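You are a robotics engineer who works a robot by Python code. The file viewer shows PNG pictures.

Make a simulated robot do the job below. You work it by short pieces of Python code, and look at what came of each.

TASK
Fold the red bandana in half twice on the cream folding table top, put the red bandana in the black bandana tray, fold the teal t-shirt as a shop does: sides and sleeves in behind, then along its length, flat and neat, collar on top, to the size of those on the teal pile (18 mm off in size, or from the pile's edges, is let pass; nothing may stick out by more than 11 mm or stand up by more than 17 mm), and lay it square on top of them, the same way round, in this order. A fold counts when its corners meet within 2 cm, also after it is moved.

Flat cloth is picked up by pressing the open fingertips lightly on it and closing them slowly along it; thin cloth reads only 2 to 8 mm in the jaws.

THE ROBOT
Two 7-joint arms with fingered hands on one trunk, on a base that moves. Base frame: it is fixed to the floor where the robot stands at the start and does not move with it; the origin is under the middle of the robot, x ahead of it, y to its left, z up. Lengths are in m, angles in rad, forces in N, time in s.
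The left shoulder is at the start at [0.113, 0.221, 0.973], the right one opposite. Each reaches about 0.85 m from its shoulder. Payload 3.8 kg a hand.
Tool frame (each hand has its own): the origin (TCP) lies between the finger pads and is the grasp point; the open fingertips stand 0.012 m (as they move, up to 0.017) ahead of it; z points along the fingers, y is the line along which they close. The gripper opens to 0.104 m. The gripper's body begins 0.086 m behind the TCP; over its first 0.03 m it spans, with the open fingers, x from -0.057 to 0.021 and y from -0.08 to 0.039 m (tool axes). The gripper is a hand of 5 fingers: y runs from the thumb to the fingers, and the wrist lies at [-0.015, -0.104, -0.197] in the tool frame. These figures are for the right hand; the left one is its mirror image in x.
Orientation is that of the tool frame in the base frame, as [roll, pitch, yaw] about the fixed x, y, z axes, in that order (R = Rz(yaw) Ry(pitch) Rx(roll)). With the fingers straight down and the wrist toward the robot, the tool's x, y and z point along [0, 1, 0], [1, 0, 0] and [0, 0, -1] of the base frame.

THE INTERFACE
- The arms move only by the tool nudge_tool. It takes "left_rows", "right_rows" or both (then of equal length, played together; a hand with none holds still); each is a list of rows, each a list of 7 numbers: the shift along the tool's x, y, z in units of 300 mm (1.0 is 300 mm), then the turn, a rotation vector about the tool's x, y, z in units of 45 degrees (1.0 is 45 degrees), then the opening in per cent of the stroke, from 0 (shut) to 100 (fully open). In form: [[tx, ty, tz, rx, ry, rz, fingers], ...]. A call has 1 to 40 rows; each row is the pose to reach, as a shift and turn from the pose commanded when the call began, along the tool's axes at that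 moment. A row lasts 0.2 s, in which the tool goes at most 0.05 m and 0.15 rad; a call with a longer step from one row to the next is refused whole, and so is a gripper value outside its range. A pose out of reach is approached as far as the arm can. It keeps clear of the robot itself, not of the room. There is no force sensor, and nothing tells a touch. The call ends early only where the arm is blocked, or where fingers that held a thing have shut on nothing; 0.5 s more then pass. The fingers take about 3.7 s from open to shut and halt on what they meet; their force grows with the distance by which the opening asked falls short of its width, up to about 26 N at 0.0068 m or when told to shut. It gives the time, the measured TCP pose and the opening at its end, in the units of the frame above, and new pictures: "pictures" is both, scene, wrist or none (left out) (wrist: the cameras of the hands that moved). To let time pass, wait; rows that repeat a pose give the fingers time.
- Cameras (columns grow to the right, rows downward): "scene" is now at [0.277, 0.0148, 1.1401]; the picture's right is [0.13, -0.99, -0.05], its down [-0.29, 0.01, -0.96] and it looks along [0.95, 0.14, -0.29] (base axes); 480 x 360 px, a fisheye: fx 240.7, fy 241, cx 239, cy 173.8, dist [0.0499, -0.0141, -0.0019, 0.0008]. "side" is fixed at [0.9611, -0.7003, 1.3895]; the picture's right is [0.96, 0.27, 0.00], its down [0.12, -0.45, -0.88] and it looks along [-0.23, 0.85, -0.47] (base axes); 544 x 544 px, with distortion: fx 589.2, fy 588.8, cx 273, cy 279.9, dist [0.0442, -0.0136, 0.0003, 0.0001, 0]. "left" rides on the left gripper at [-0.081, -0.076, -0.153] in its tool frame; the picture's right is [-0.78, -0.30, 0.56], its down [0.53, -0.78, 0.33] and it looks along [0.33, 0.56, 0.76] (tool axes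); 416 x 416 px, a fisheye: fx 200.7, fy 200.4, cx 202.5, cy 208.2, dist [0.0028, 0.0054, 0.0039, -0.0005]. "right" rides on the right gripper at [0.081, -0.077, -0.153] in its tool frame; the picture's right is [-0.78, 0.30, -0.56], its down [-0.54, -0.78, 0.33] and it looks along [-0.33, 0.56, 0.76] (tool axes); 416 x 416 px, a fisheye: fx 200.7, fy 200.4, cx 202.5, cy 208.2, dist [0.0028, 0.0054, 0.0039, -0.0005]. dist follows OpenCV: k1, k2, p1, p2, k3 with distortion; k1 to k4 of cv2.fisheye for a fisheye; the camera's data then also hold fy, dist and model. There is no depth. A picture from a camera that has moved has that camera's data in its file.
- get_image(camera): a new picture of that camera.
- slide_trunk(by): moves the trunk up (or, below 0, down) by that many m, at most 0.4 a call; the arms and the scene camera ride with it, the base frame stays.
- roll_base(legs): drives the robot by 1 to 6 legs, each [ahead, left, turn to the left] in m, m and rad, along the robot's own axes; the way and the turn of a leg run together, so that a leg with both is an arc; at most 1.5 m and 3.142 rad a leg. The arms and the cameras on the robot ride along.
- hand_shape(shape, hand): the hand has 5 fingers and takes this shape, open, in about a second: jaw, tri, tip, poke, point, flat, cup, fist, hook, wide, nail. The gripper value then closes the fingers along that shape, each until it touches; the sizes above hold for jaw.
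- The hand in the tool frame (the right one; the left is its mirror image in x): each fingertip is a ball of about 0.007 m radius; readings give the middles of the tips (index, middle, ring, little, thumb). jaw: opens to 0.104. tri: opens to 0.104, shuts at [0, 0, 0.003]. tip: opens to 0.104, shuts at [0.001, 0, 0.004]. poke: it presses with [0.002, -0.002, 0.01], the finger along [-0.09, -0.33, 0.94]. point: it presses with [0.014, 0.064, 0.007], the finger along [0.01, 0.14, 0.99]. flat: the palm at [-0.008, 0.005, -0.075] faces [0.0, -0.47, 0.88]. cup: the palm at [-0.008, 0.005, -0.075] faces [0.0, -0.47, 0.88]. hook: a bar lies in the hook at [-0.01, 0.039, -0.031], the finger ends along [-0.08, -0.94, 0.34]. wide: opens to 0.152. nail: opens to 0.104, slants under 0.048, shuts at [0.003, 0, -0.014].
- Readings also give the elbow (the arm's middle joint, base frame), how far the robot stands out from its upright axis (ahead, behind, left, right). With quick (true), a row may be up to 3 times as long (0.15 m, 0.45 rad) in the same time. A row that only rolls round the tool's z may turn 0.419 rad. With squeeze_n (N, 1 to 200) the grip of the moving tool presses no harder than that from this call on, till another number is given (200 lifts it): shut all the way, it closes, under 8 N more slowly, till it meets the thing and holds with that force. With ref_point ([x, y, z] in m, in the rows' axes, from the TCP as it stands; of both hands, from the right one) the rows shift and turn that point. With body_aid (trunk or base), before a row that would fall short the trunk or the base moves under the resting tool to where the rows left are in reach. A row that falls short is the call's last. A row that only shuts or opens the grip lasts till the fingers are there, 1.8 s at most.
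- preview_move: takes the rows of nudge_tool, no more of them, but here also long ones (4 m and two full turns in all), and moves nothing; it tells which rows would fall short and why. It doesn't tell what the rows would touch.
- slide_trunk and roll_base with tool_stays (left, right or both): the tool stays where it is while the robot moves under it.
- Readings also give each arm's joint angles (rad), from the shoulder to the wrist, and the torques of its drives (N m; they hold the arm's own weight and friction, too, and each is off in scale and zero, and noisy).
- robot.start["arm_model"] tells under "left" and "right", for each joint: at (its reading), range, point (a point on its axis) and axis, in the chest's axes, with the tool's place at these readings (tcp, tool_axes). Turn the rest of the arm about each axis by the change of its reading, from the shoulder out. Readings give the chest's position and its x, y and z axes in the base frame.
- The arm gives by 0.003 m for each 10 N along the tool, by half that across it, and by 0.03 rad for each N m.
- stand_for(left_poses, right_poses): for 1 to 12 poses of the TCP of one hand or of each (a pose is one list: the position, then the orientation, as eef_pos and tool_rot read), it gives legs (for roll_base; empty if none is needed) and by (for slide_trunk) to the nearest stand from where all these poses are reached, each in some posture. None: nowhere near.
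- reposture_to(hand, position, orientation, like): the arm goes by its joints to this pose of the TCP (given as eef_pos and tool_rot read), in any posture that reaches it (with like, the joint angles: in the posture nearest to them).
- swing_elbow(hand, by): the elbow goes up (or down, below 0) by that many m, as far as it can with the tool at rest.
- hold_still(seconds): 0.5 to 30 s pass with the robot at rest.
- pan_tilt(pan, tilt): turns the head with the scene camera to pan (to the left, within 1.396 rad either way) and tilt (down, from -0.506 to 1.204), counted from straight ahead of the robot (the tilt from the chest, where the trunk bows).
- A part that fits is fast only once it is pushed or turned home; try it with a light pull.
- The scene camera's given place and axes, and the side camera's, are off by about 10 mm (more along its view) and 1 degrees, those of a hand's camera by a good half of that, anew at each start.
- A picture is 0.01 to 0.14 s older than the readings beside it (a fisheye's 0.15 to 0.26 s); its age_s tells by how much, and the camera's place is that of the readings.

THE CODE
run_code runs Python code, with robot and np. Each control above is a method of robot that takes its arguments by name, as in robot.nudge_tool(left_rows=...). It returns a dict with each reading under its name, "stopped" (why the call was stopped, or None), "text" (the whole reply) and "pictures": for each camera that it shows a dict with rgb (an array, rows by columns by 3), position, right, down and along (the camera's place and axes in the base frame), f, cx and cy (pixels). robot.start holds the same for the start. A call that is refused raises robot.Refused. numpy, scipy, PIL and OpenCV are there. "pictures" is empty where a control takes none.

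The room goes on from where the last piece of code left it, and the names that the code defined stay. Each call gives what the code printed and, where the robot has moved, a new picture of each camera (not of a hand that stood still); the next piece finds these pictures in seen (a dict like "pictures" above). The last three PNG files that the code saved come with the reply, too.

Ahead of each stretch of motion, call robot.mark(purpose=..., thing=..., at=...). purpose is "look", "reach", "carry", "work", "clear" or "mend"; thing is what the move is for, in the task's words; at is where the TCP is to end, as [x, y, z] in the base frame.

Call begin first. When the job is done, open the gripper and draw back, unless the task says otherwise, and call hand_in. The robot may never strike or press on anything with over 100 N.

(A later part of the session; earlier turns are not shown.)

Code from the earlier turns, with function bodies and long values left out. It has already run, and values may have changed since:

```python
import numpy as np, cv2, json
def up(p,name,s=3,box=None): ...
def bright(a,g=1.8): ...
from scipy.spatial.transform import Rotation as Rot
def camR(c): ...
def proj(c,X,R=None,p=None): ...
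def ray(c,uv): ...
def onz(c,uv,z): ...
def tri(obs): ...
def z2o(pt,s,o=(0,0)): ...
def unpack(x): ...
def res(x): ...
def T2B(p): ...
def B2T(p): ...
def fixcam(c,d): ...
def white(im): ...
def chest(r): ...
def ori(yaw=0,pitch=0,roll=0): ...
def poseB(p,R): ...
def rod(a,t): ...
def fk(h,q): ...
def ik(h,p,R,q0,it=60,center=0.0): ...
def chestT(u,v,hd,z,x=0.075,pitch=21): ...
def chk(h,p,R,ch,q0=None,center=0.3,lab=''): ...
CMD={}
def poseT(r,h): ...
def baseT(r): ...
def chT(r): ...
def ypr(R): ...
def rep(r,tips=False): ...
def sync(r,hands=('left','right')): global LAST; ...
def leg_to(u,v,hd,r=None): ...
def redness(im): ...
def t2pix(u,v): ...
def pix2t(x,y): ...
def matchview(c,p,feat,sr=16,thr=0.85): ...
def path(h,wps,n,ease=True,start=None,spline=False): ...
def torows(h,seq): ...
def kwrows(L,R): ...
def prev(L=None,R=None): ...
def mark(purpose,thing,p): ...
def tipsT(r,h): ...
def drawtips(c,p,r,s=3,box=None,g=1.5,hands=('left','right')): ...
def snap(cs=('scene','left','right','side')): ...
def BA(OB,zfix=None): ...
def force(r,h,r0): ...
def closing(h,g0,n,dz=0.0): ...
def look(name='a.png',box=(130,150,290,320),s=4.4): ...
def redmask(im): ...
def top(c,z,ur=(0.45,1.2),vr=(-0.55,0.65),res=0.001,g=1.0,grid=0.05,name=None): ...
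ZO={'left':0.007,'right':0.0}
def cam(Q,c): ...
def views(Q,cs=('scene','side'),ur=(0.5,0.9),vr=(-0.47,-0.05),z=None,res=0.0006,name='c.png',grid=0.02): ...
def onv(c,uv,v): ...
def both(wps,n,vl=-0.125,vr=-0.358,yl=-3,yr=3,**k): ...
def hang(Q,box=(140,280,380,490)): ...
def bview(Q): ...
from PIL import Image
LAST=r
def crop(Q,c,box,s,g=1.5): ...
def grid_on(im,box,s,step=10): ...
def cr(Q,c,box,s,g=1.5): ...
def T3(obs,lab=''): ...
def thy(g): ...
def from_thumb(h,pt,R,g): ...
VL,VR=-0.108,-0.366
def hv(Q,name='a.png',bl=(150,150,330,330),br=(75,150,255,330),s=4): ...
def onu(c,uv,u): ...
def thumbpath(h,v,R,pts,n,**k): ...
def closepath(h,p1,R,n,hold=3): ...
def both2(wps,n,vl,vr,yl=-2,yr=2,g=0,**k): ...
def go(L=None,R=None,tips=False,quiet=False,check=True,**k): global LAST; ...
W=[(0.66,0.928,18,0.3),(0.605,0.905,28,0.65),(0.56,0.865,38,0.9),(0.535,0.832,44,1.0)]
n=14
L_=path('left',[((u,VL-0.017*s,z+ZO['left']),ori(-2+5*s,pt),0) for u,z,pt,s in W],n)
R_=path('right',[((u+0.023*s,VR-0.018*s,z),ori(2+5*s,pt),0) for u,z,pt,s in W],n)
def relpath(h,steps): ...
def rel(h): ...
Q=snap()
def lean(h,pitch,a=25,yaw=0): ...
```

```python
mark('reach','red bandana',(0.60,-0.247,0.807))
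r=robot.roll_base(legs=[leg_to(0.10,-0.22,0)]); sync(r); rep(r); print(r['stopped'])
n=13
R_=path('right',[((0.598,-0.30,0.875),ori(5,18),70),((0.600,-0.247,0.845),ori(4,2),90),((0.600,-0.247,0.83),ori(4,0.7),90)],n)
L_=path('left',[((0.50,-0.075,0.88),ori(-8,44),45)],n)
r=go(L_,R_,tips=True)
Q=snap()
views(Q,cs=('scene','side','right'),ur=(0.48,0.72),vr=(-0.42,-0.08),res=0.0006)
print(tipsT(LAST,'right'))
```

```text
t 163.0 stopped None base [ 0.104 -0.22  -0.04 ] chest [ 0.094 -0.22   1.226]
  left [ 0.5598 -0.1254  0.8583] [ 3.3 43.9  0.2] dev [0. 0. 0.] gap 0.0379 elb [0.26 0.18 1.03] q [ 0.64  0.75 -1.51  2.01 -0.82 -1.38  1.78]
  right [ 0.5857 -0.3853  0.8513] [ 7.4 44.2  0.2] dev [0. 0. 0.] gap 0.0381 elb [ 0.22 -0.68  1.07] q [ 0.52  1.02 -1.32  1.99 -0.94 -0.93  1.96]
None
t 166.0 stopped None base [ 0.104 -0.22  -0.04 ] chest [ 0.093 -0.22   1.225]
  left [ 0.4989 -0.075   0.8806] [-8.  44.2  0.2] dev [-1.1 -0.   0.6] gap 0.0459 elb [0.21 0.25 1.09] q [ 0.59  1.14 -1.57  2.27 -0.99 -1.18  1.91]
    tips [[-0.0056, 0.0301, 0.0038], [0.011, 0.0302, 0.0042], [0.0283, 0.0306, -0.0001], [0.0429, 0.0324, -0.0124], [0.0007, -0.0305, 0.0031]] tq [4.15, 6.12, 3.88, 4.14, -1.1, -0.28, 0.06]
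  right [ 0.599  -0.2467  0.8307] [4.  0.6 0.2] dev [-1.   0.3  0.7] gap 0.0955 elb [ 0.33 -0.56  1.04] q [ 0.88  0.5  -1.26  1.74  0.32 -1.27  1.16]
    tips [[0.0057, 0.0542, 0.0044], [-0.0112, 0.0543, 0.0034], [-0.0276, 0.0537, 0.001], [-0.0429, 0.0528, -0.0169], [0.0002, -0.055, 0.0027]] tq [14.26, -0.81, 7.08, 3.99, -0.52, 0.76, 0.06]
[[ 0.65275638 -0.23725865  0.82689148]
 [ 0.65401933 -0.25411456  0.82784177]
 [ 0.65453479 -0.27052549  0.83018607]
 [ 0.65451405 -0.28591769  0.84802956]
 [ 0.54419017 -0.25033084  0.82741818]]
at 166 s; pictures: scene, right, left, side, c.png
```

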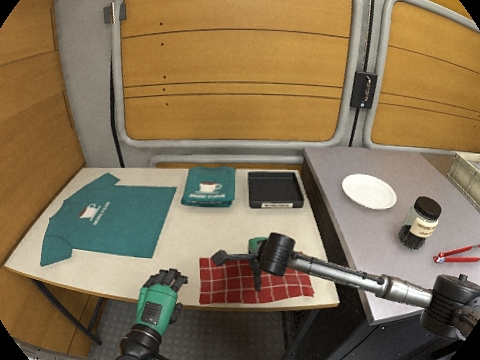

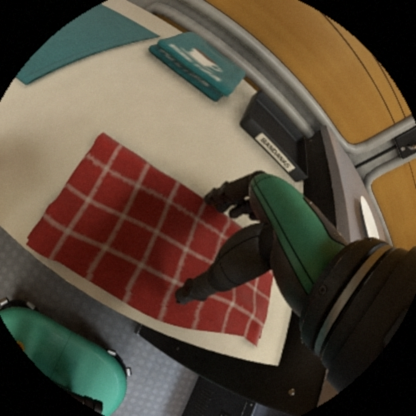

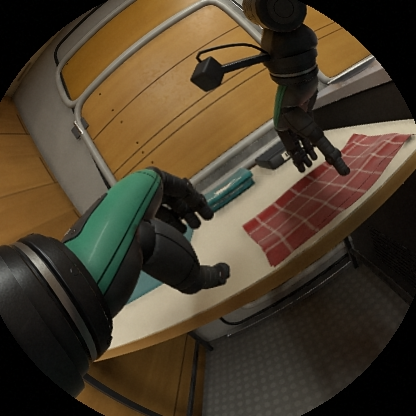

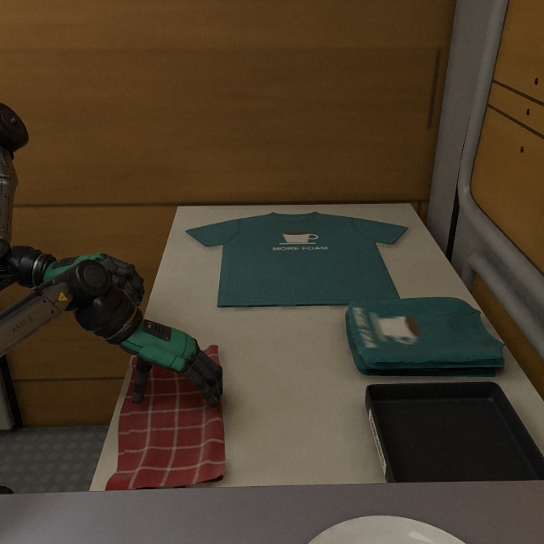

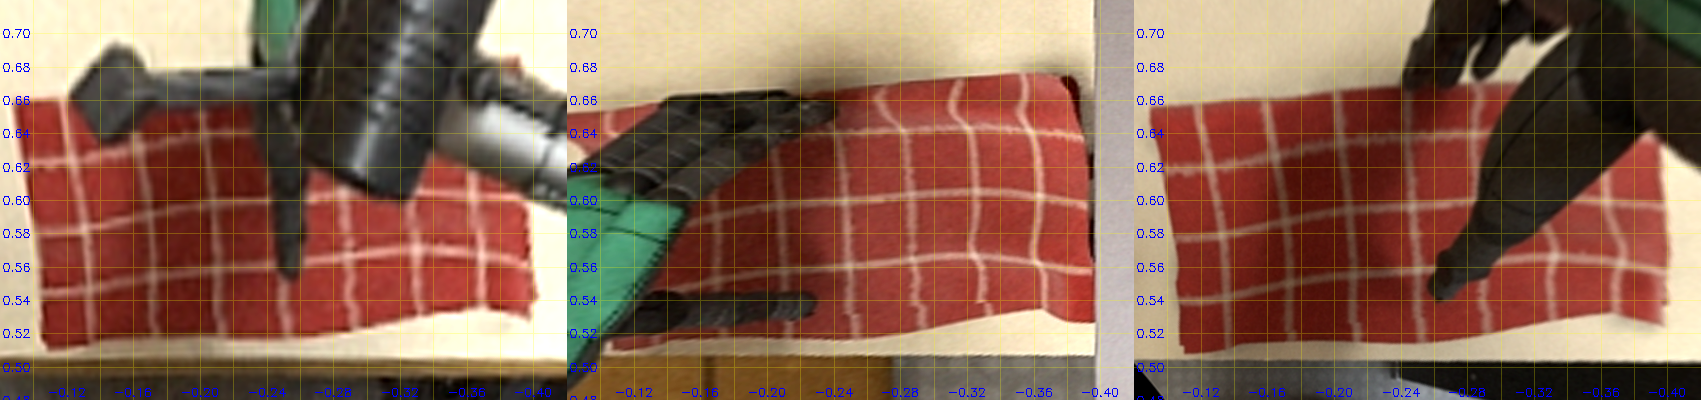

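```python
mark('work','red bandana',(0.626,-0.211,0.807))
zz=0.807
R1=path('right',[((0.600,-0.247,zz),ori(4,0.7),90)],4)
R2=path('right',[((0.635,-0.238,zz),ori(30,0.7),90),((0.65,-0.225,zz),ori(62,0.7),90),((0.642,-0.213,zz),ori(86,0.7),90),((0.628,-0.211,zz),ori(94,0.7),90)],24,start=R1[-1])
r=go(None,R1+R2,tips=True)
Q=snap()
views(Q,cs=('scene','side'),ur=(0.44,0.82),vr=(-0.40,-0.06),res=0.0006)
up(bright(Q['side']['rgb'],2.6),'b.png',4,(70,280,340,500))
Image.fromarray(np.hstack([cv2.resize(bright(Q[c]['rgb'],1.5),None,fx=2,fy=2,interpolation=cv2.INTER_CUBIC) for c in ('left','right')])).save('a.png')
```

```text
t 172.1 stopped None base [ 0.104 -0.22  -0.04 ] chest [ 0.092 -0.22   1.225]
  left [ 0.4986 -0.0748  0.8805] [-8.  44.2  0.2] dev [-1.4  0.2  0.5] gap 0.0459 elb [0.21 0.25 1.09] q [ 0.59  1.14 -1.57  2.27 -0.99 -1.18  1.91]
    tips [[-0.0056, 0.0301, 0.0038], [0.011, 0.0302, 0.0042], [0.0283, 0.0306, -0.0001], [0.0429, 0.0324, -0.0124], [0.0007, -0.0305, 0.0031]] tq [4.56, 5.58, 3.94, 4.3, -1.0, -0.38, 0.0]
  right [ 0.6282 -0.2105  0.8108] [93.8  0.5 -0.1] dev [0.2 0.5 3.8] gap 0.0851 elb [ 0.39 -0.5   1.08] q [ 1.11  0.28 -1.29  0.98  1.69 -1.05 -1.18]
    tips [[0.007, 0.0525, 0.0032], [-0.012, 0.0479, 0.0036], [-0.0279, 0.0456, 0.0002], [-0.0429, 0.0461, -0.0131], [-0.0024, -0.0514, 0.0023]] tq [14.25, 0.05, 4.22, 2.73, 0.45, 0.48, 0.09]
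at 172 s; pictures: scene, right, side, c.png, b.png, a.png
```

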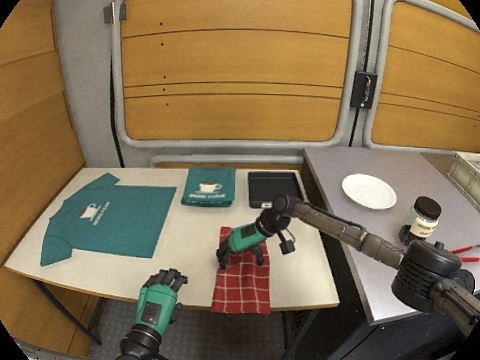

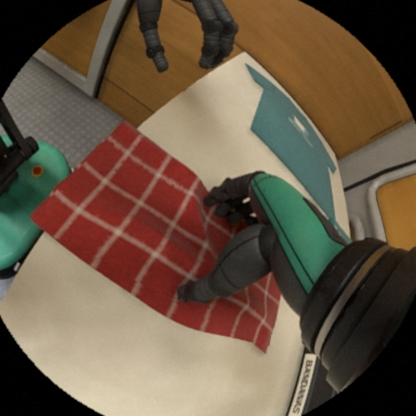

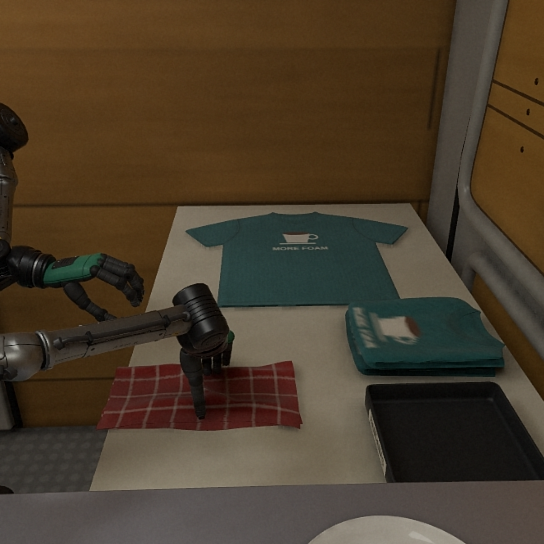

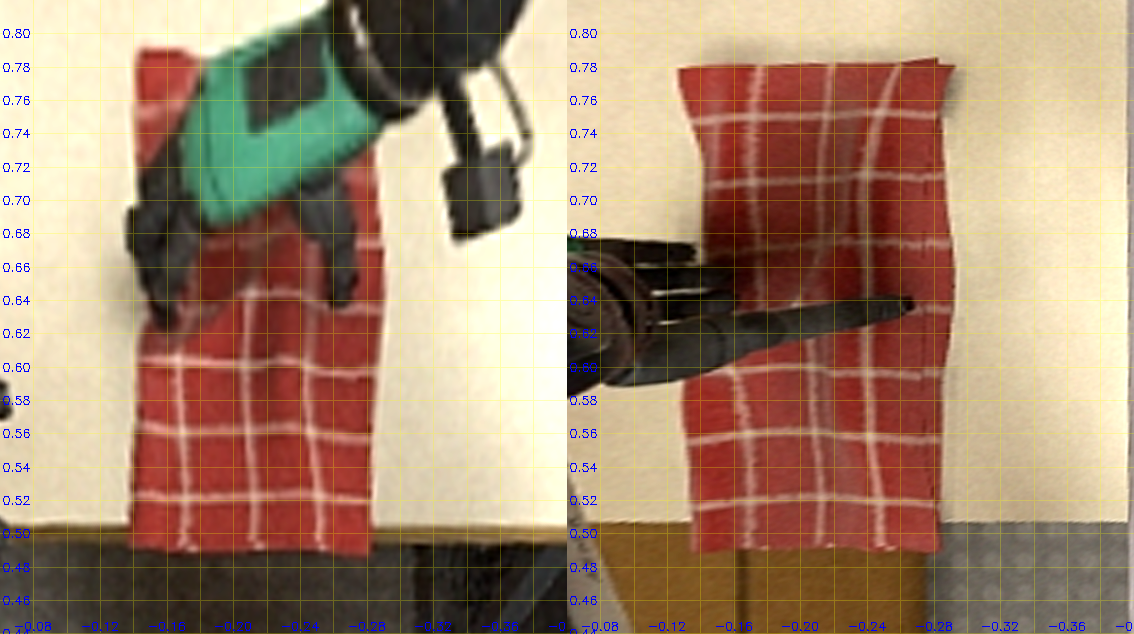

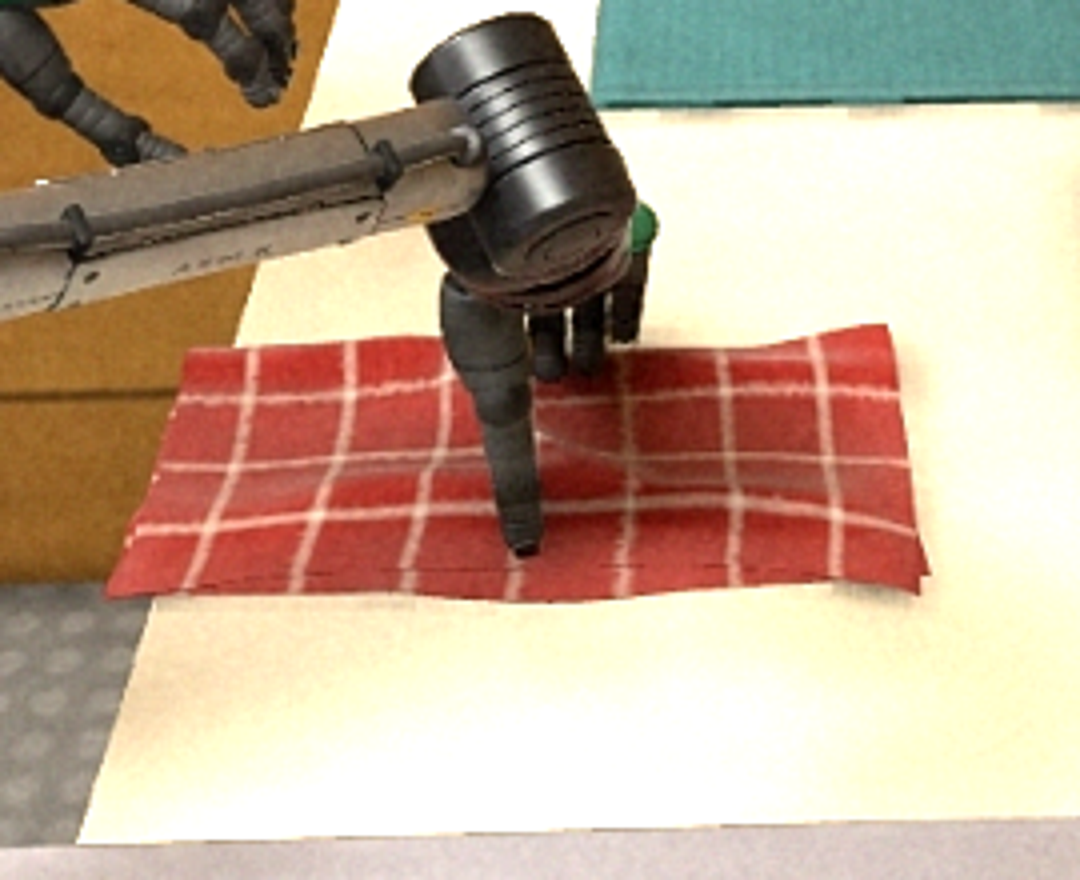

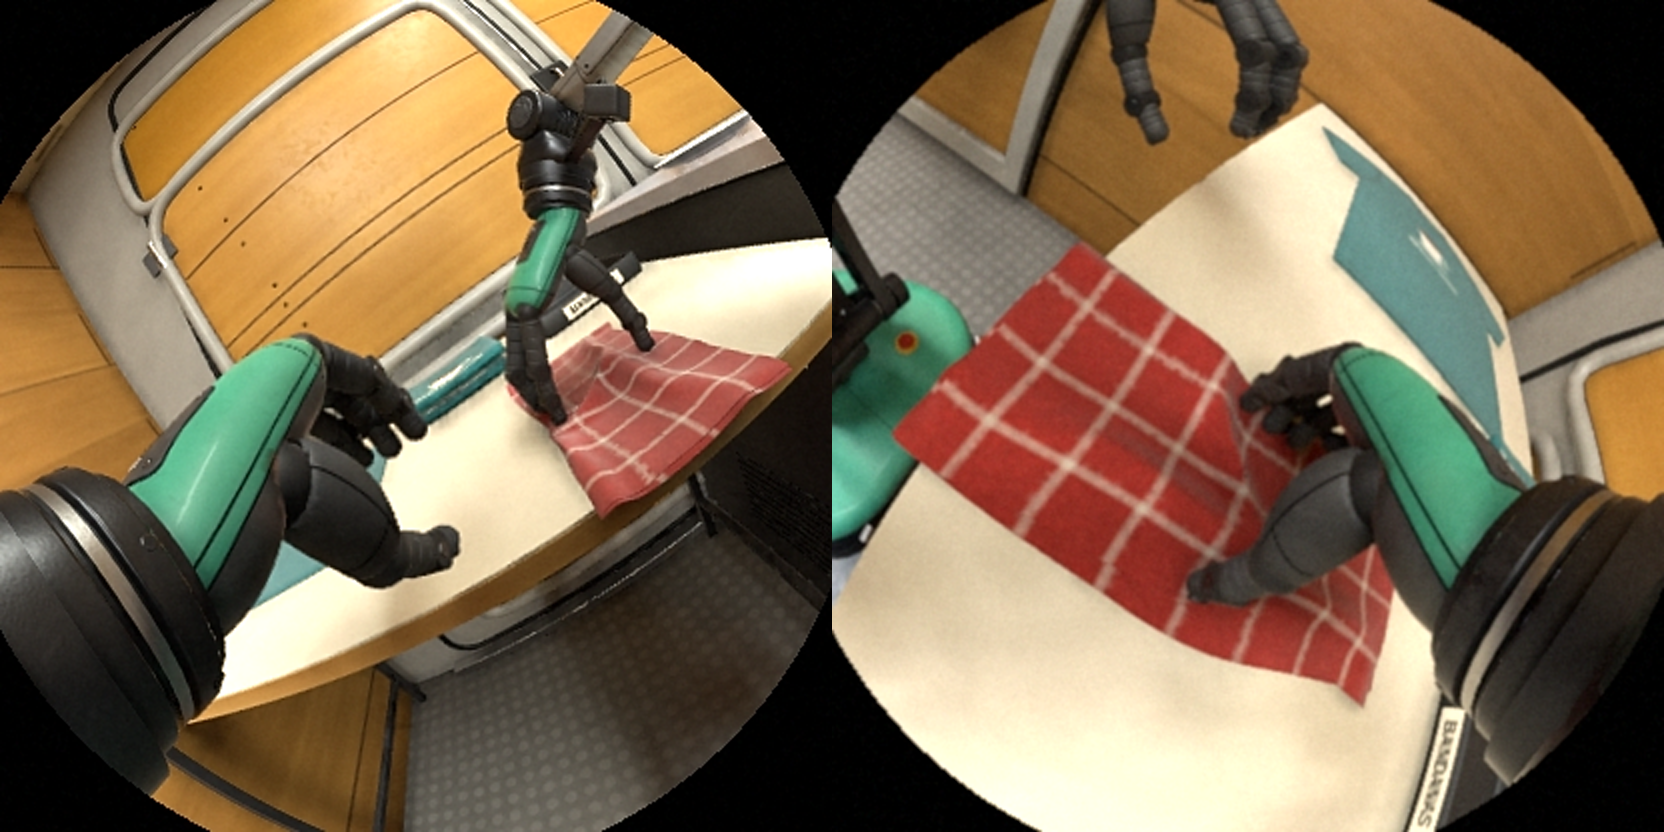

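```python
R1=path('right',[((0.612,-0.211,0.8085),ori(94,0.7),97)],4)
R2=path('right',[((0.612,-0.211,0.835),ori(94,0.7),97)],3,start=R1[-1])
VL2,VR2=-0.163,-0.262
Rl2,Rr2=lean('left',75),lean('right',75)
pl=from_thumb('left',(0.448,VL2,0.772),Rl2,60); pr=from_thumb('right',(0.448,VR2,0.772),Rr2,60)
R3=path('right',[((0.58,-0.25,0.88),ori(62,12),85),((0.50,-0.275,0.885),lean('right',42,20,12),68),((0.45,-0.275,0.86),lean('right',58,25,0),62)],20,start=R2[-1])
Lh=[list(CMD['left'])]*10
L3=path('left',[((0.45,-0.13,0.867),lean('left',58,25),60)],17)
r=go(Lh+L3,R1+R2+R3,tips=True)
Q=snap()
views(Q,cs=('scene','side'),ur=(0.44,0.82),vr=(-0.40,-0.06),res=0.0006)
up(bright(Q['side']['rgb'],2.6),'b.png',4,(40,280,340,500))
Image.fromarray(np.hstack([cv2.resize(bright(Q[c]['rgb'],1.5),None,fx=2,fy=2,interpolation=cv2.INTER_CUBIC) for c in ('left','right')])).save('a.png')
```

```text
t 177.9 stopped None base [ 0.104 -0.22  -0.04 ] chest [ 0.092 -0.219  1.226]
  left [ 0.4484 -0.1293  0.8671] [ -0.2  58.  -24.7] dev [-1.6  0.7  0.1] gap 0.0607 elb [0.2  0.23 1.06] q [ 0.51  1.01 -1.71  2.05 -1.56 -1.24  2.41]
    tips [[-0.0062, 0.0378, 0.0039], [0.0116, 0.0385, 0.0035], [0.0275, 0.0379, 0.0004], [0.043, 0.0402, -0.0121], [0.0004, -0.0391, 0.0029]] tq [3.56, 5.12, 2.85, 4.71, -0.92, -0.73, -0.01]
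  right [ 0.4488 -0.2748  0.8608] [ 0.1 58.1 25. ] dev [-1.2  0.2  0.8] gap 0.065 elb [-0.05 -0.45  0.99] q [-0.68  0.04 -0.23  2.01 -0.39  0.45  0.48]
    tips [[0.0062, 0.0388, 0.0044], [-0.0115, 0.0405, 0.0037], [-0.0262, 0.0398, -0.0003], [-0.0428, 0.0422, -0.0122], [0.0008, -0.0396, 0.0033]] tq [-1.13, -0.43, -3.44, 6.74, 0.24, 1.56, -0.09]
at 178 s; pictures: scene, right, left, side, c.png, b.png, a.png
```

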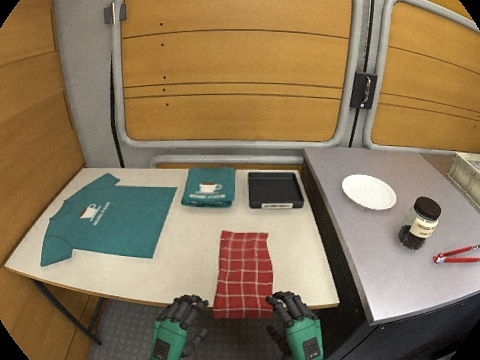

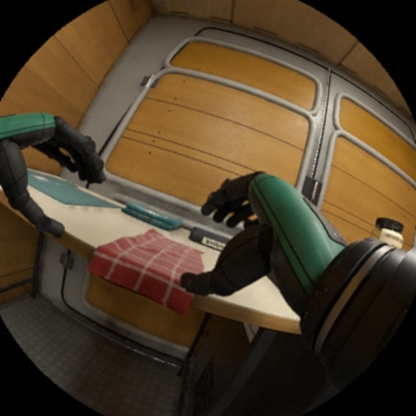

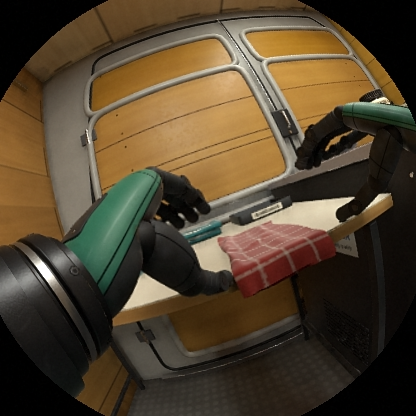

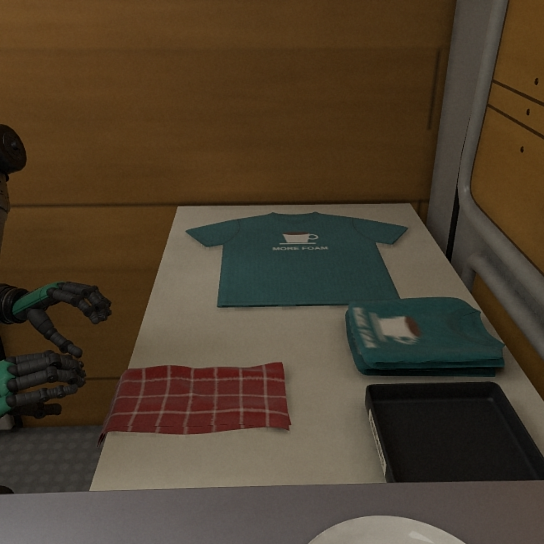

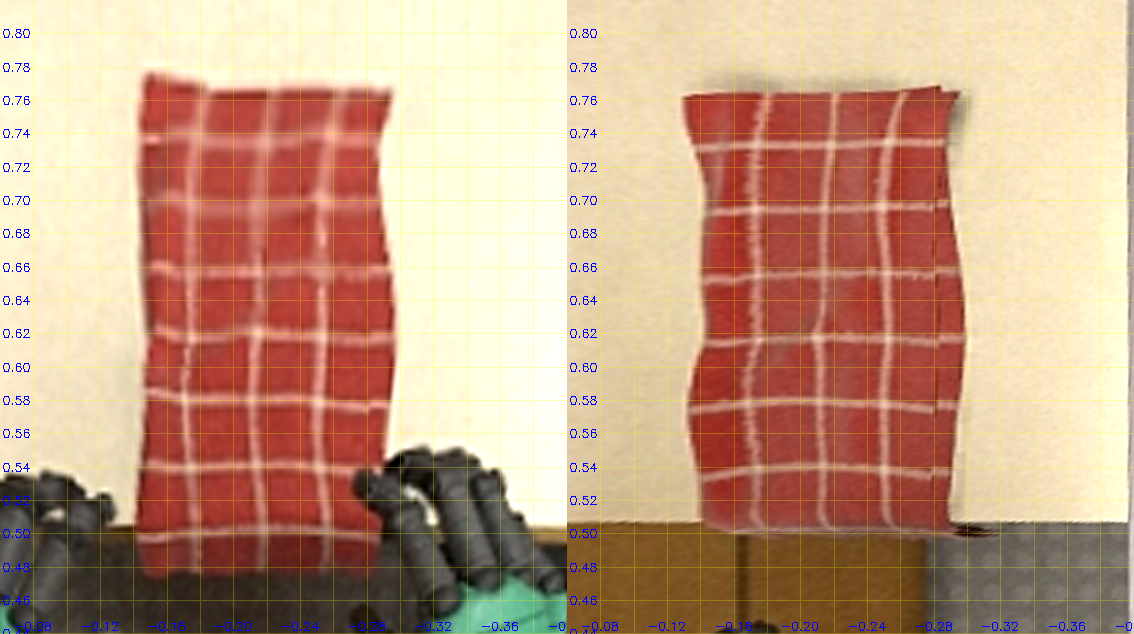

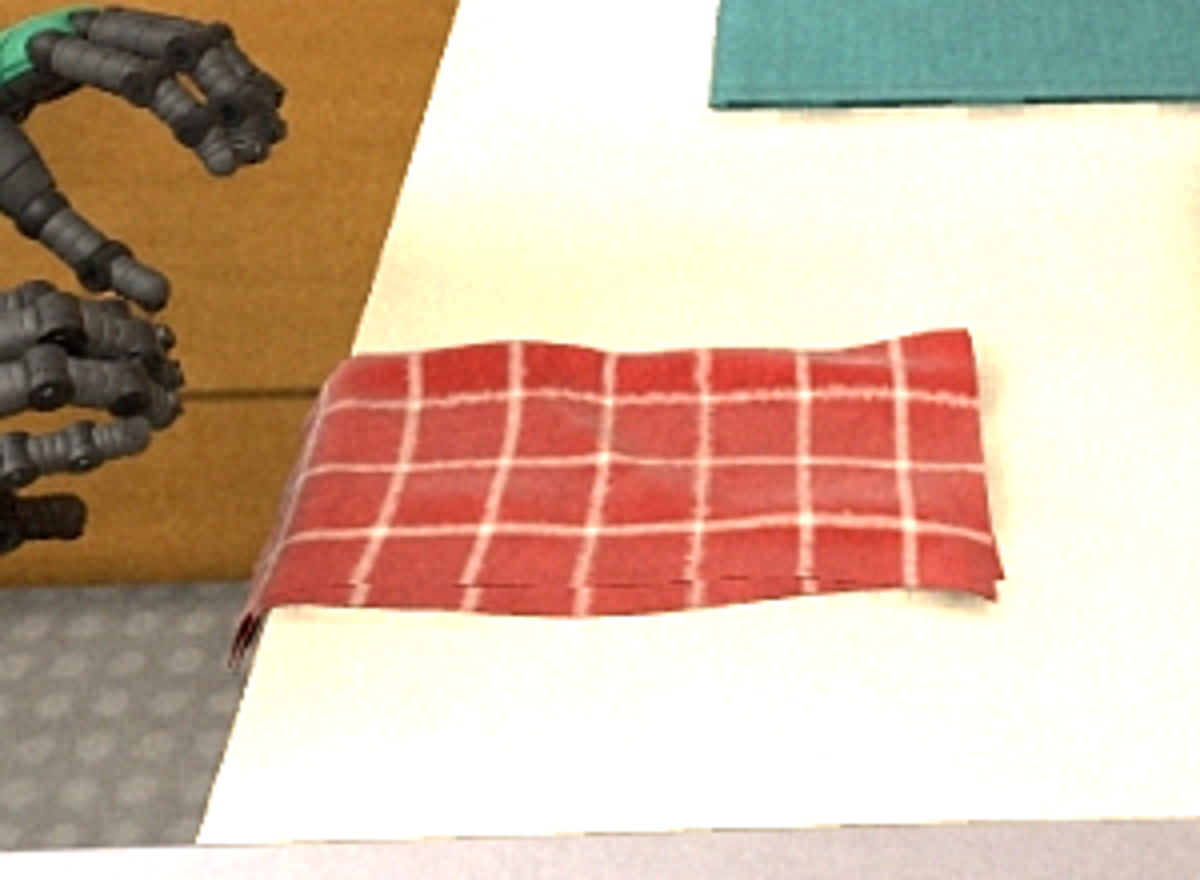

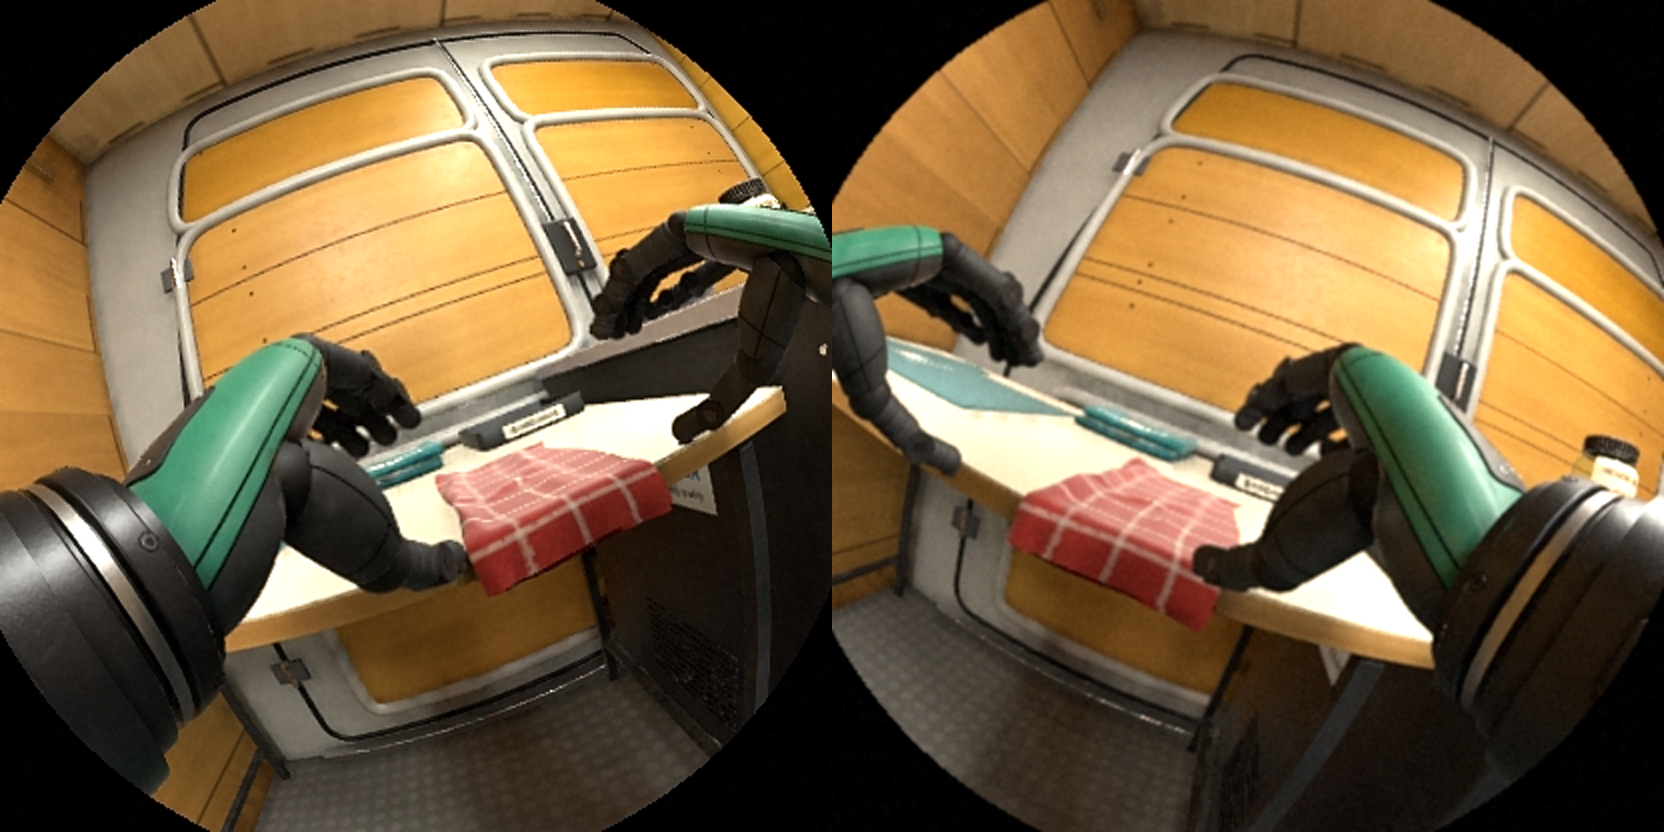

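```python
Image.fromarray(np.hstack([cr(Q,'left',(220,215,345,310),6),cr(Q,'right',(80,230,205,325),6,1.8)])).save('a.png')
cl,crr=cam(Q,'left'),cam(Q,'right')
```

```text
at 178 s; pictures: a.png
```

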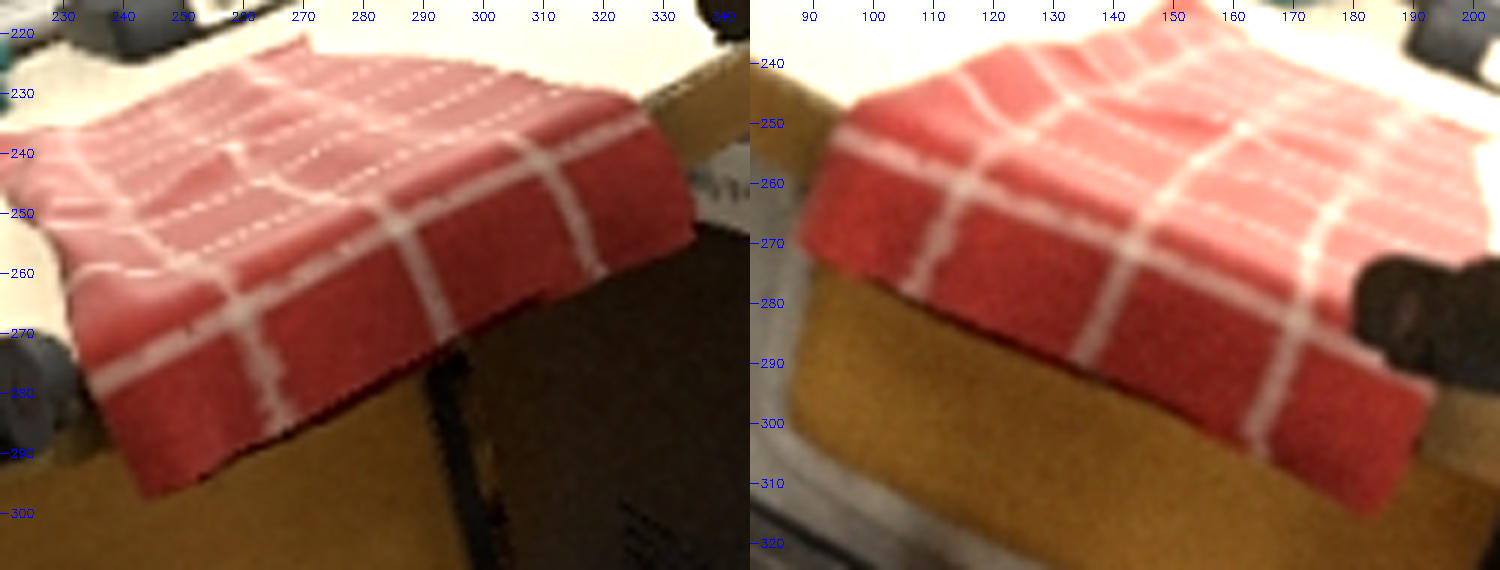

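```python
for lab,a,b in [('L corner',(244,297.5),(87.5,270)),('l1',(266,286.5),(106.5,278.5)),('l2',(294,271.5),(135,290.5)),('l3',(319,260),(164.5,305.5)),('R corner',(335.5,254),(183,315.5)),('x1',(260,266),(114.5,260.5)),('x2',(286,252.5),(143,270.5)),('x3',(309.5,241.5),(171,283))]:
    T3([(cl,a),(crr,b)],lab)
cs,cd=cam(Q,'scene'),cam(Q,'side')
T3([(cs,(222,231)),(cd,z2o((968,329),4,(40,280)))],'far spine')
T3([(cs,(268.5,233)),(cd,z2o((996,599),4,(40,280)))],'far open')
print(B2T(onz(cd,z2o((232,664),4,(40,280)),0.77)),B2T(onz(cd,z2o((245,655),4,(40,280)),0.77)))
```

```text
L corner [ 0.4884 -0.1448  0.7665] [array([1.6, 3.8]), array([ 1.5, -3.5])]
l1 [ 0.4891 -0.1753  0.7683] [array([1.8, 4. ]), array([ 1.5, -3.9])]
l2 [ 0.4907 -0.217   0.7697] [array([2.1, 4.2]), array([ 1.5, -4.4])]
l3 [ 0.4936 -0.2589  0.7651] [array([2.5, 4.6]), array([ 1.6, -5.3])]
R corner [ 0.4893 -0.2855  0.7626] [array([2.6, 4.4]), array([ 1.5, -5.4])]
x1 [ 0.4957 -0.1772  0.7949] [array([1.9, 4.2]), array([ 1.5, -4.1])]
x2 [ 0.5017 -0.2171  0.7956] [array([1.8, 3.7]), array([ 1.3, -3.9])]
x3 [ 0.5052 -0.2568  0.7931] [array([2., 4.]), array([ 1.4, -4.5])]
far spine [ 0.761  -0.1483  0.8125] [array([-0.1, -0.3]), array([-0.4,  0.5])]
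far open [ 0.7642 -0.2968  0.8017] [array([-0.2, -0.3]), array([-0.6,  0.6])]
[ 0.48840458 -0.284663    0.77      ] [ 0.49205121 -0.2802422   0.77      ]
at 178 s; pictures: none, as the robot has not moved
```

```python
def edgecheck(Q,c,vs,u0=0.506,g=1.0):
    """find bright->dark transition of table top edge along z at u0; returns apparent z"""
    from scipy.ndimage import map_coordinates
    cc=cam(Q,c); im=Q[c]['rgb'].astype(float)[...,2]; out=[]
    zs=np.arange(0.77,0.83,0.0004)
    for v in vs:
        uv=proj(cc,np.array([T2B((u0,v,z)) for z in zs])); val=map_coordinates(im,[uv[:,1],uv[:,0]],order=1)
        d=np.convolve(np.gradient(val),np.ones(5)/5,'same'); out.append(round(float(zs[d[3:-3].argmax()+3]),4))
    return out
print('left',edgecheck(Q,'left',[0.0,0.05,-0.31,-0.33,-0.35]))
print('right',edgecheck(Q,'right',[-0.11,-0.12,-0.13,-0.32,-0.35,-0.38]))
# side camera check of finger tips
im=bright(Q['side']['rgb'],3.0).copy(); s=6; box=(20,270,140,440)
big=cv2.resize(im[box[1]:box[3],box[0]:box[2]],None,fx=s,fy=s,interpolation=cv2.INTER_CUBIC)
for h in ('left','right'):
    for x in tipsT(LAST,h):
        p=proj(cd,T2B(x-np.array([0,0,ZO[h]])))[0]; cv2.circle(big,(int((p[0]-box[0]+.5)*s),int((p[1]-box[1]+.5)*s)),30,(0,255,0),1)
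Image.fromarray(big).save('a.png')
```

```text
left [0.7992, 0.8008, 0.802, 0.8256, 0.8268]
right [0.7904, 0.79, 0.7904, 0.7864, 0.786, 0.7852]
at 178 s; pictures: a.png
```

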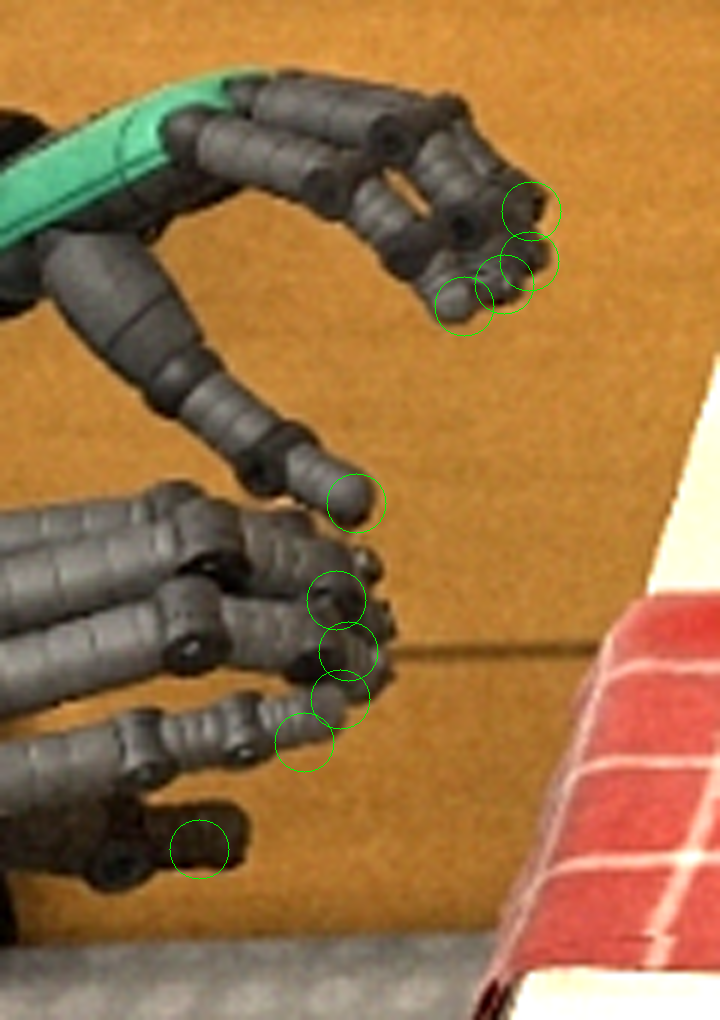

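```python
VL2,VR2=-0.165,-0.266
OFF={'left':np.zeros(3),'right':np.array([-0.004,0,-0.006])}
pl=from_thumb('left',(0.470,VL2,0.748),Rl2,66)+OFF['left']; pr=from_thumb('right',(0.470,VR2,0.748),Rr2,66)+OFF['right']
mark('reach','red bandana',pr)
n=8
L_=path('left',[(pl+np.array([-0.022,0.01,0.02]),lean('left',70),64),(pl,Rl2,66)],n); R_=path('right',[(pr+np.array([-0.022,-0.004,0.02]),lean('right',70),64),(pr,Rr2,66)],n)
r=go(L_,R_,tips=True)
Q=snap(); hv(Q,bl=(170,150,350,330),br=(55,150,235,330),s=4)
def sidetips(Q,box,s=6,name='b.png',off=True):
    cd=cam(Q,'side'); im=bright(Q['side']['rgb'],3.0)
    big=np.ascontiguousarray(cv2.resize(im[box[1]:box[3],box[0]:box[2]],None,fx=s,fy=s,interpolation=cv2.INTER_CUBIC))
    for h in ('left','right'):
        for x in tipsT(LAST,h):
            p=proj(cd,T2B(x-np.array([0,0,ZO[h]])-(OFF[h] if off else 0)))[0]; cv2.circle(big,(int((p[0]-box[0]+.5)*s),int((p[1]-box[1]+.5)*s)),int(4.6*s),(0,255,0),1)
    Image.fromarray(big).save(name)
sidetips(Q,(20,320,170,490))
```

```text
NOT MOVED: left hand would fall short: row 4, 5, 6, 7, 8 (row 4: the arm would meet the robot's body; short by 0.006 m and 0.017 rad; the last pose is in reach with the trunk moved by -0.15 m; with body_aid the robot looks for a place from which the rows are in reach)
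right hand would fall short: row 3, 4, 5, 6, 7, 8 (row 3: the arm would meet the robot's body; short by 0.005 m and 0.017 rad; the last pose is in reach with the trunk moved by -0.15 m; with body_aid the robot looks for a place from which the rows are in reach)
left fingertips at the last pose, as now bent (base frame): [[0.517, -0.02, 0.834], [0.519, -0.004, 0.832], [0.517, 0.014, 0.831], [0.508, 0.03, 0.834], [0.498, -0.02, 0.759]]
right fingertips at the last pose, as now bent (base frame): [[0.539, -0.107, 0.822], [0.551, -0.12, 0.821], [0.559, -0.134, 0.82], [0.56, -0.153, 0.823], [0.523, -0.118, 0.745]]
Traceback (most recent call last):
  File "code85", line 8, in <module>
    r=go(L_,R_,tips=True)
  File "code75", line 7, in go
    print('NOT MOVED:',t[:900]); raise RuntimeError('preview')
                                 ^^^^^^^^^^^^^^^^^^^^^^^^^^^^^
RuntimeError: preview
at 178 s; pictures: scene, side
```

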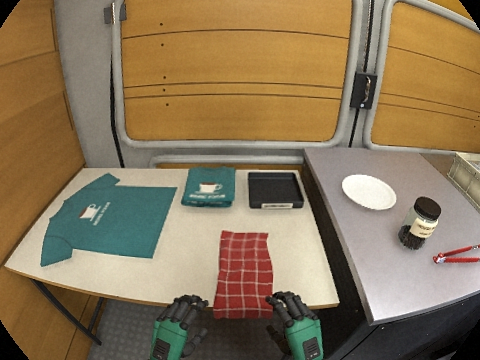

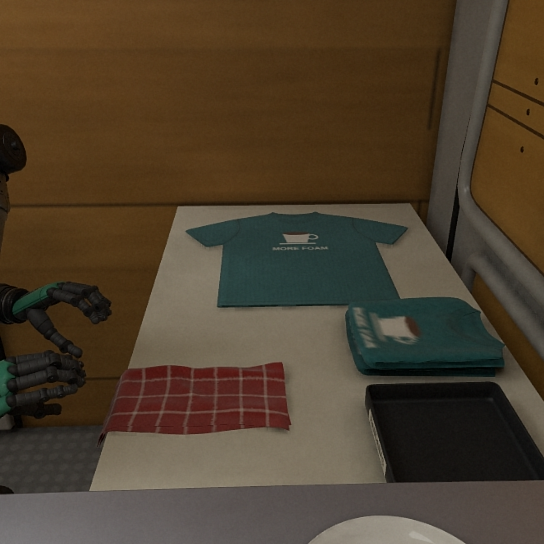

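```python
def sidetips(Q,box,s=6,name='b.png',off=True):
    cd=cam(Q,'side'); im=bright(Q['side']['rgb'],3.0)
    big=np.ascontiguousarray(cv2.resize(im[box[1]:box[3],box[0]:box[2]],None,fx=s,fy=s,interpolation=cv2.INTER_CUBIC))
    for h in ('left','right'):
        for x in tipsT(LAST,h):
            p=proj(cd,T2B(x-np.array([0,0,ZO[h]])-(OFF[h] if off else 0)))[0]; cv2.circle(big,(int((p[0]-box[0]+.5)*s),int((p[1]-box[1]+.5)*s)),int(4.6*s),(0,255,0),1)
    Image.fromarray(big).save(name)
def pv(L=None,R=None): 
    t=robot.preview_move(**kwrows(L,R))['text']; print('\n'.join(l for l in t.split('\n') if 'fingertips' not in l))
for pt in (55,62):
    Rl2,Rr2=lean('left',pt),lean('right',pt)
    pl=from_thumb('left',(0.474,VL2,0.748),Rl2,70)+OFF['left']; pr=from_thumb('right',(0.474,VR2,0.748),Rr2,70)+OFF['right']
    L_=path('left',[(pl+np.array([-0.008,0.01,0.025]),Rl2,68),(pl,Rl2,70)],7); R_=path('right',[(pr+np.array([-0.008,-0.004,0.025]),Rr2,68),(pr,Rr2,70)],7)
    print(pt,pl,pr); pv(L_,R_)
```

```text
55 [ 0.49723958 -0.16373215  0.79292986] [ 0.49323958 -0.26726785  0.77992986]
every row is in reach
62 [ 0.49244387 -0.16373215  0.79547933] [ 0.48844387 -0.26726785  0.78247933]
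left hand would fall short: row 6, 7 (row 6: the arm would meet the robot's body; short by 0.012 m and 0.0 rad; the last pose is in reach with the trunk moved by -0.05 m; with body_aid the robot looks for a place from which the rows are in reach)
right hand would fall short: row 5, 6, 7 (row 5: the arm would meet the robot's body; short by 0.005 m and 0.0 rad; the last pose is in reach with the trunk moved by -0.05 m; with body_aid the robot looks for a place from which the rows are in reach)
at 178 s; pictures: scene, side
```

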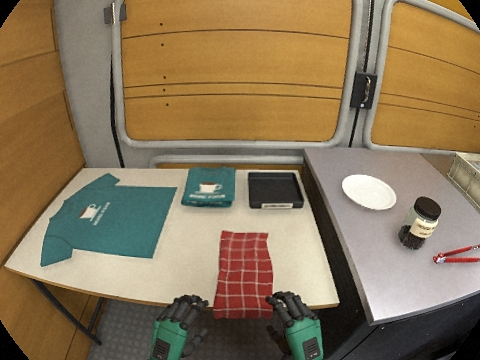

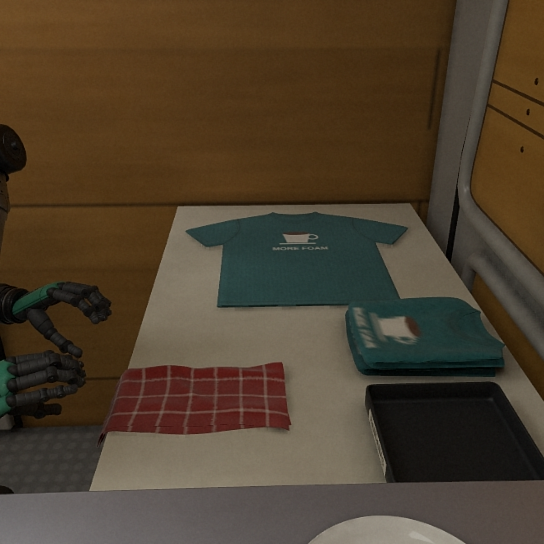

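```python
mark('reach','red bandana',(0.48,VR2,0.785))
r=robot.roll_base(legs=[leg_to(0.05,-0.218,0)]); sync(r); rep(r); print(r['stopped'])
for pt in (74,70,66):
    Rl2,Rr2=lean('left',pt),lean('right',pt)
    pl=from_thumb('left',(0.470,VL2,0.748),Rl2,68)+OFF['left']; pr=from_thumb('right',(0.470,VR2,0.748),Rr2,68)+OFF['right']
    L_=path('left',[(pl+np.array([-0.03,0.012,0.015]),Rl2,66),(pl,Rl2,68)],9); R_=path('right',[(pr+np.array([-0.03,-0.004,0.015]),Rr2,66),(pr,Rr2,68)],9)
    t=robot.preview_move(**kwrows(L_,R_))['text']; print(pt,t[:300])
    if t.startswith('every'): break
r=go(L_,R_,tips=True)
Q=snap(); hv(Q,bl=(170,150,350,330),br=(55,150,235,330),s=4)
sidetips(Q,(20,320,170,490))
```

```text
t 179.5 stopped None base [ 0.051 -0.22   0.246] chest [ 0.041 -0.218  1.226]
  left [ 0.3977 -0.1276  0.8668] [ -0.2  57.9 -24.7] dev [0. 0. 0.] gap 0.0607 elb [0.15 0.24 1.06] q [ 0.51  1.01 -1.71  2.05 -1.56 -1.24  2.41]
  right [ 0.3975 -0.2723  0.8606] [ 0.2 57.9 24.9] dev [0. 0. 0.] gap 0.065 elb [-0.1  -0.45  0.99] q [-0.69  0.05 -0.23  2.01 -0.39  0.44  0.48]
None
74 left hand would fall short: row 4, 5, 6, 7, 8, 9 (row 4: the arm would meet the robot's body; short by 0.005 m and 0.017 rad; another posture of the arm reaches the last pose; with body_aid the robot looks for a place from which the rows are in reach)
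right hand would fall short: row 4, 5, 6, 7, 8, 
70 left hand would fall short: row 5, 6, 7, 8 (row 5: the arm would meet the robot's body; short by 0.013 m and 0.035 rad; another posture of the arm reaches the last pose; with body_aid the robot looks for a place from which the rows are in reach)
right hand would fall short: row 5, 6, 7, 8, 9 (row 5:
66 every row is in reach
left fingertips at the last pose, as now bent (base frame): [[0.529, -0.017, 0.831], [0.531, 0.0, 0.828], [0.529, 0.017, 0.827], [0.52, 0.034, 0.83], [0.499, -0.02, 0.76]]
right fingertips at the last pose, as now bent (base frame): [[0.552, -0.104, 0.818], [0.563, -0.116, 0.81
t 181.9 stopped None base [ 0.051 -0.22   0.246] chest [ 0.04  -0.218  1.226]
  left [ 0.4849 -0.1641  0.7969] [ -0.3  66.1 -24.7] dev [-0.3 -0.4  1.2] gap 0.0694 elb [0.2  0.15 1.  ] q [ 0.55  0.64 -1.66  1.47 -1.65 -1.26  2.63]
    tips [[-0.006, 0.0415, 0.0043], [0.0112, 0.0416, 0.0034], [0.0279, 0.0431, 0.0006], [0.0424, 0.0432, -0.0127], [-0.0003, -0.0433, 0.0026]] tq [5.69, 2.58, 3.49, 3.63, -0.61, -0.75, -0.06]
  right [ 0.4811 -0.267   0.7831] [-0.5 66.1 25.5] dev [-0.   0.2  0.4] gap 0.0714 elb [ 0.02 -0.45  0.94] q [-0.24  0.06 -0.28  1.4  -0.12  0.75  0.25]
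    tips [[0.006, 0.042, 0.0037], [-0.0121, 0.0419, 0.0041], [-0.0271, 0.0424, 0.0002], [-0.0419, 0.0427, -0.0131], [-0.0005, -0.0424, 0.0023]] tq [3.86, -1.65, -1.77, 6.46, 0.05, 1.54, -0.13]
at 182 s; pictures: scene, right, left, side, a.png, b.png
```

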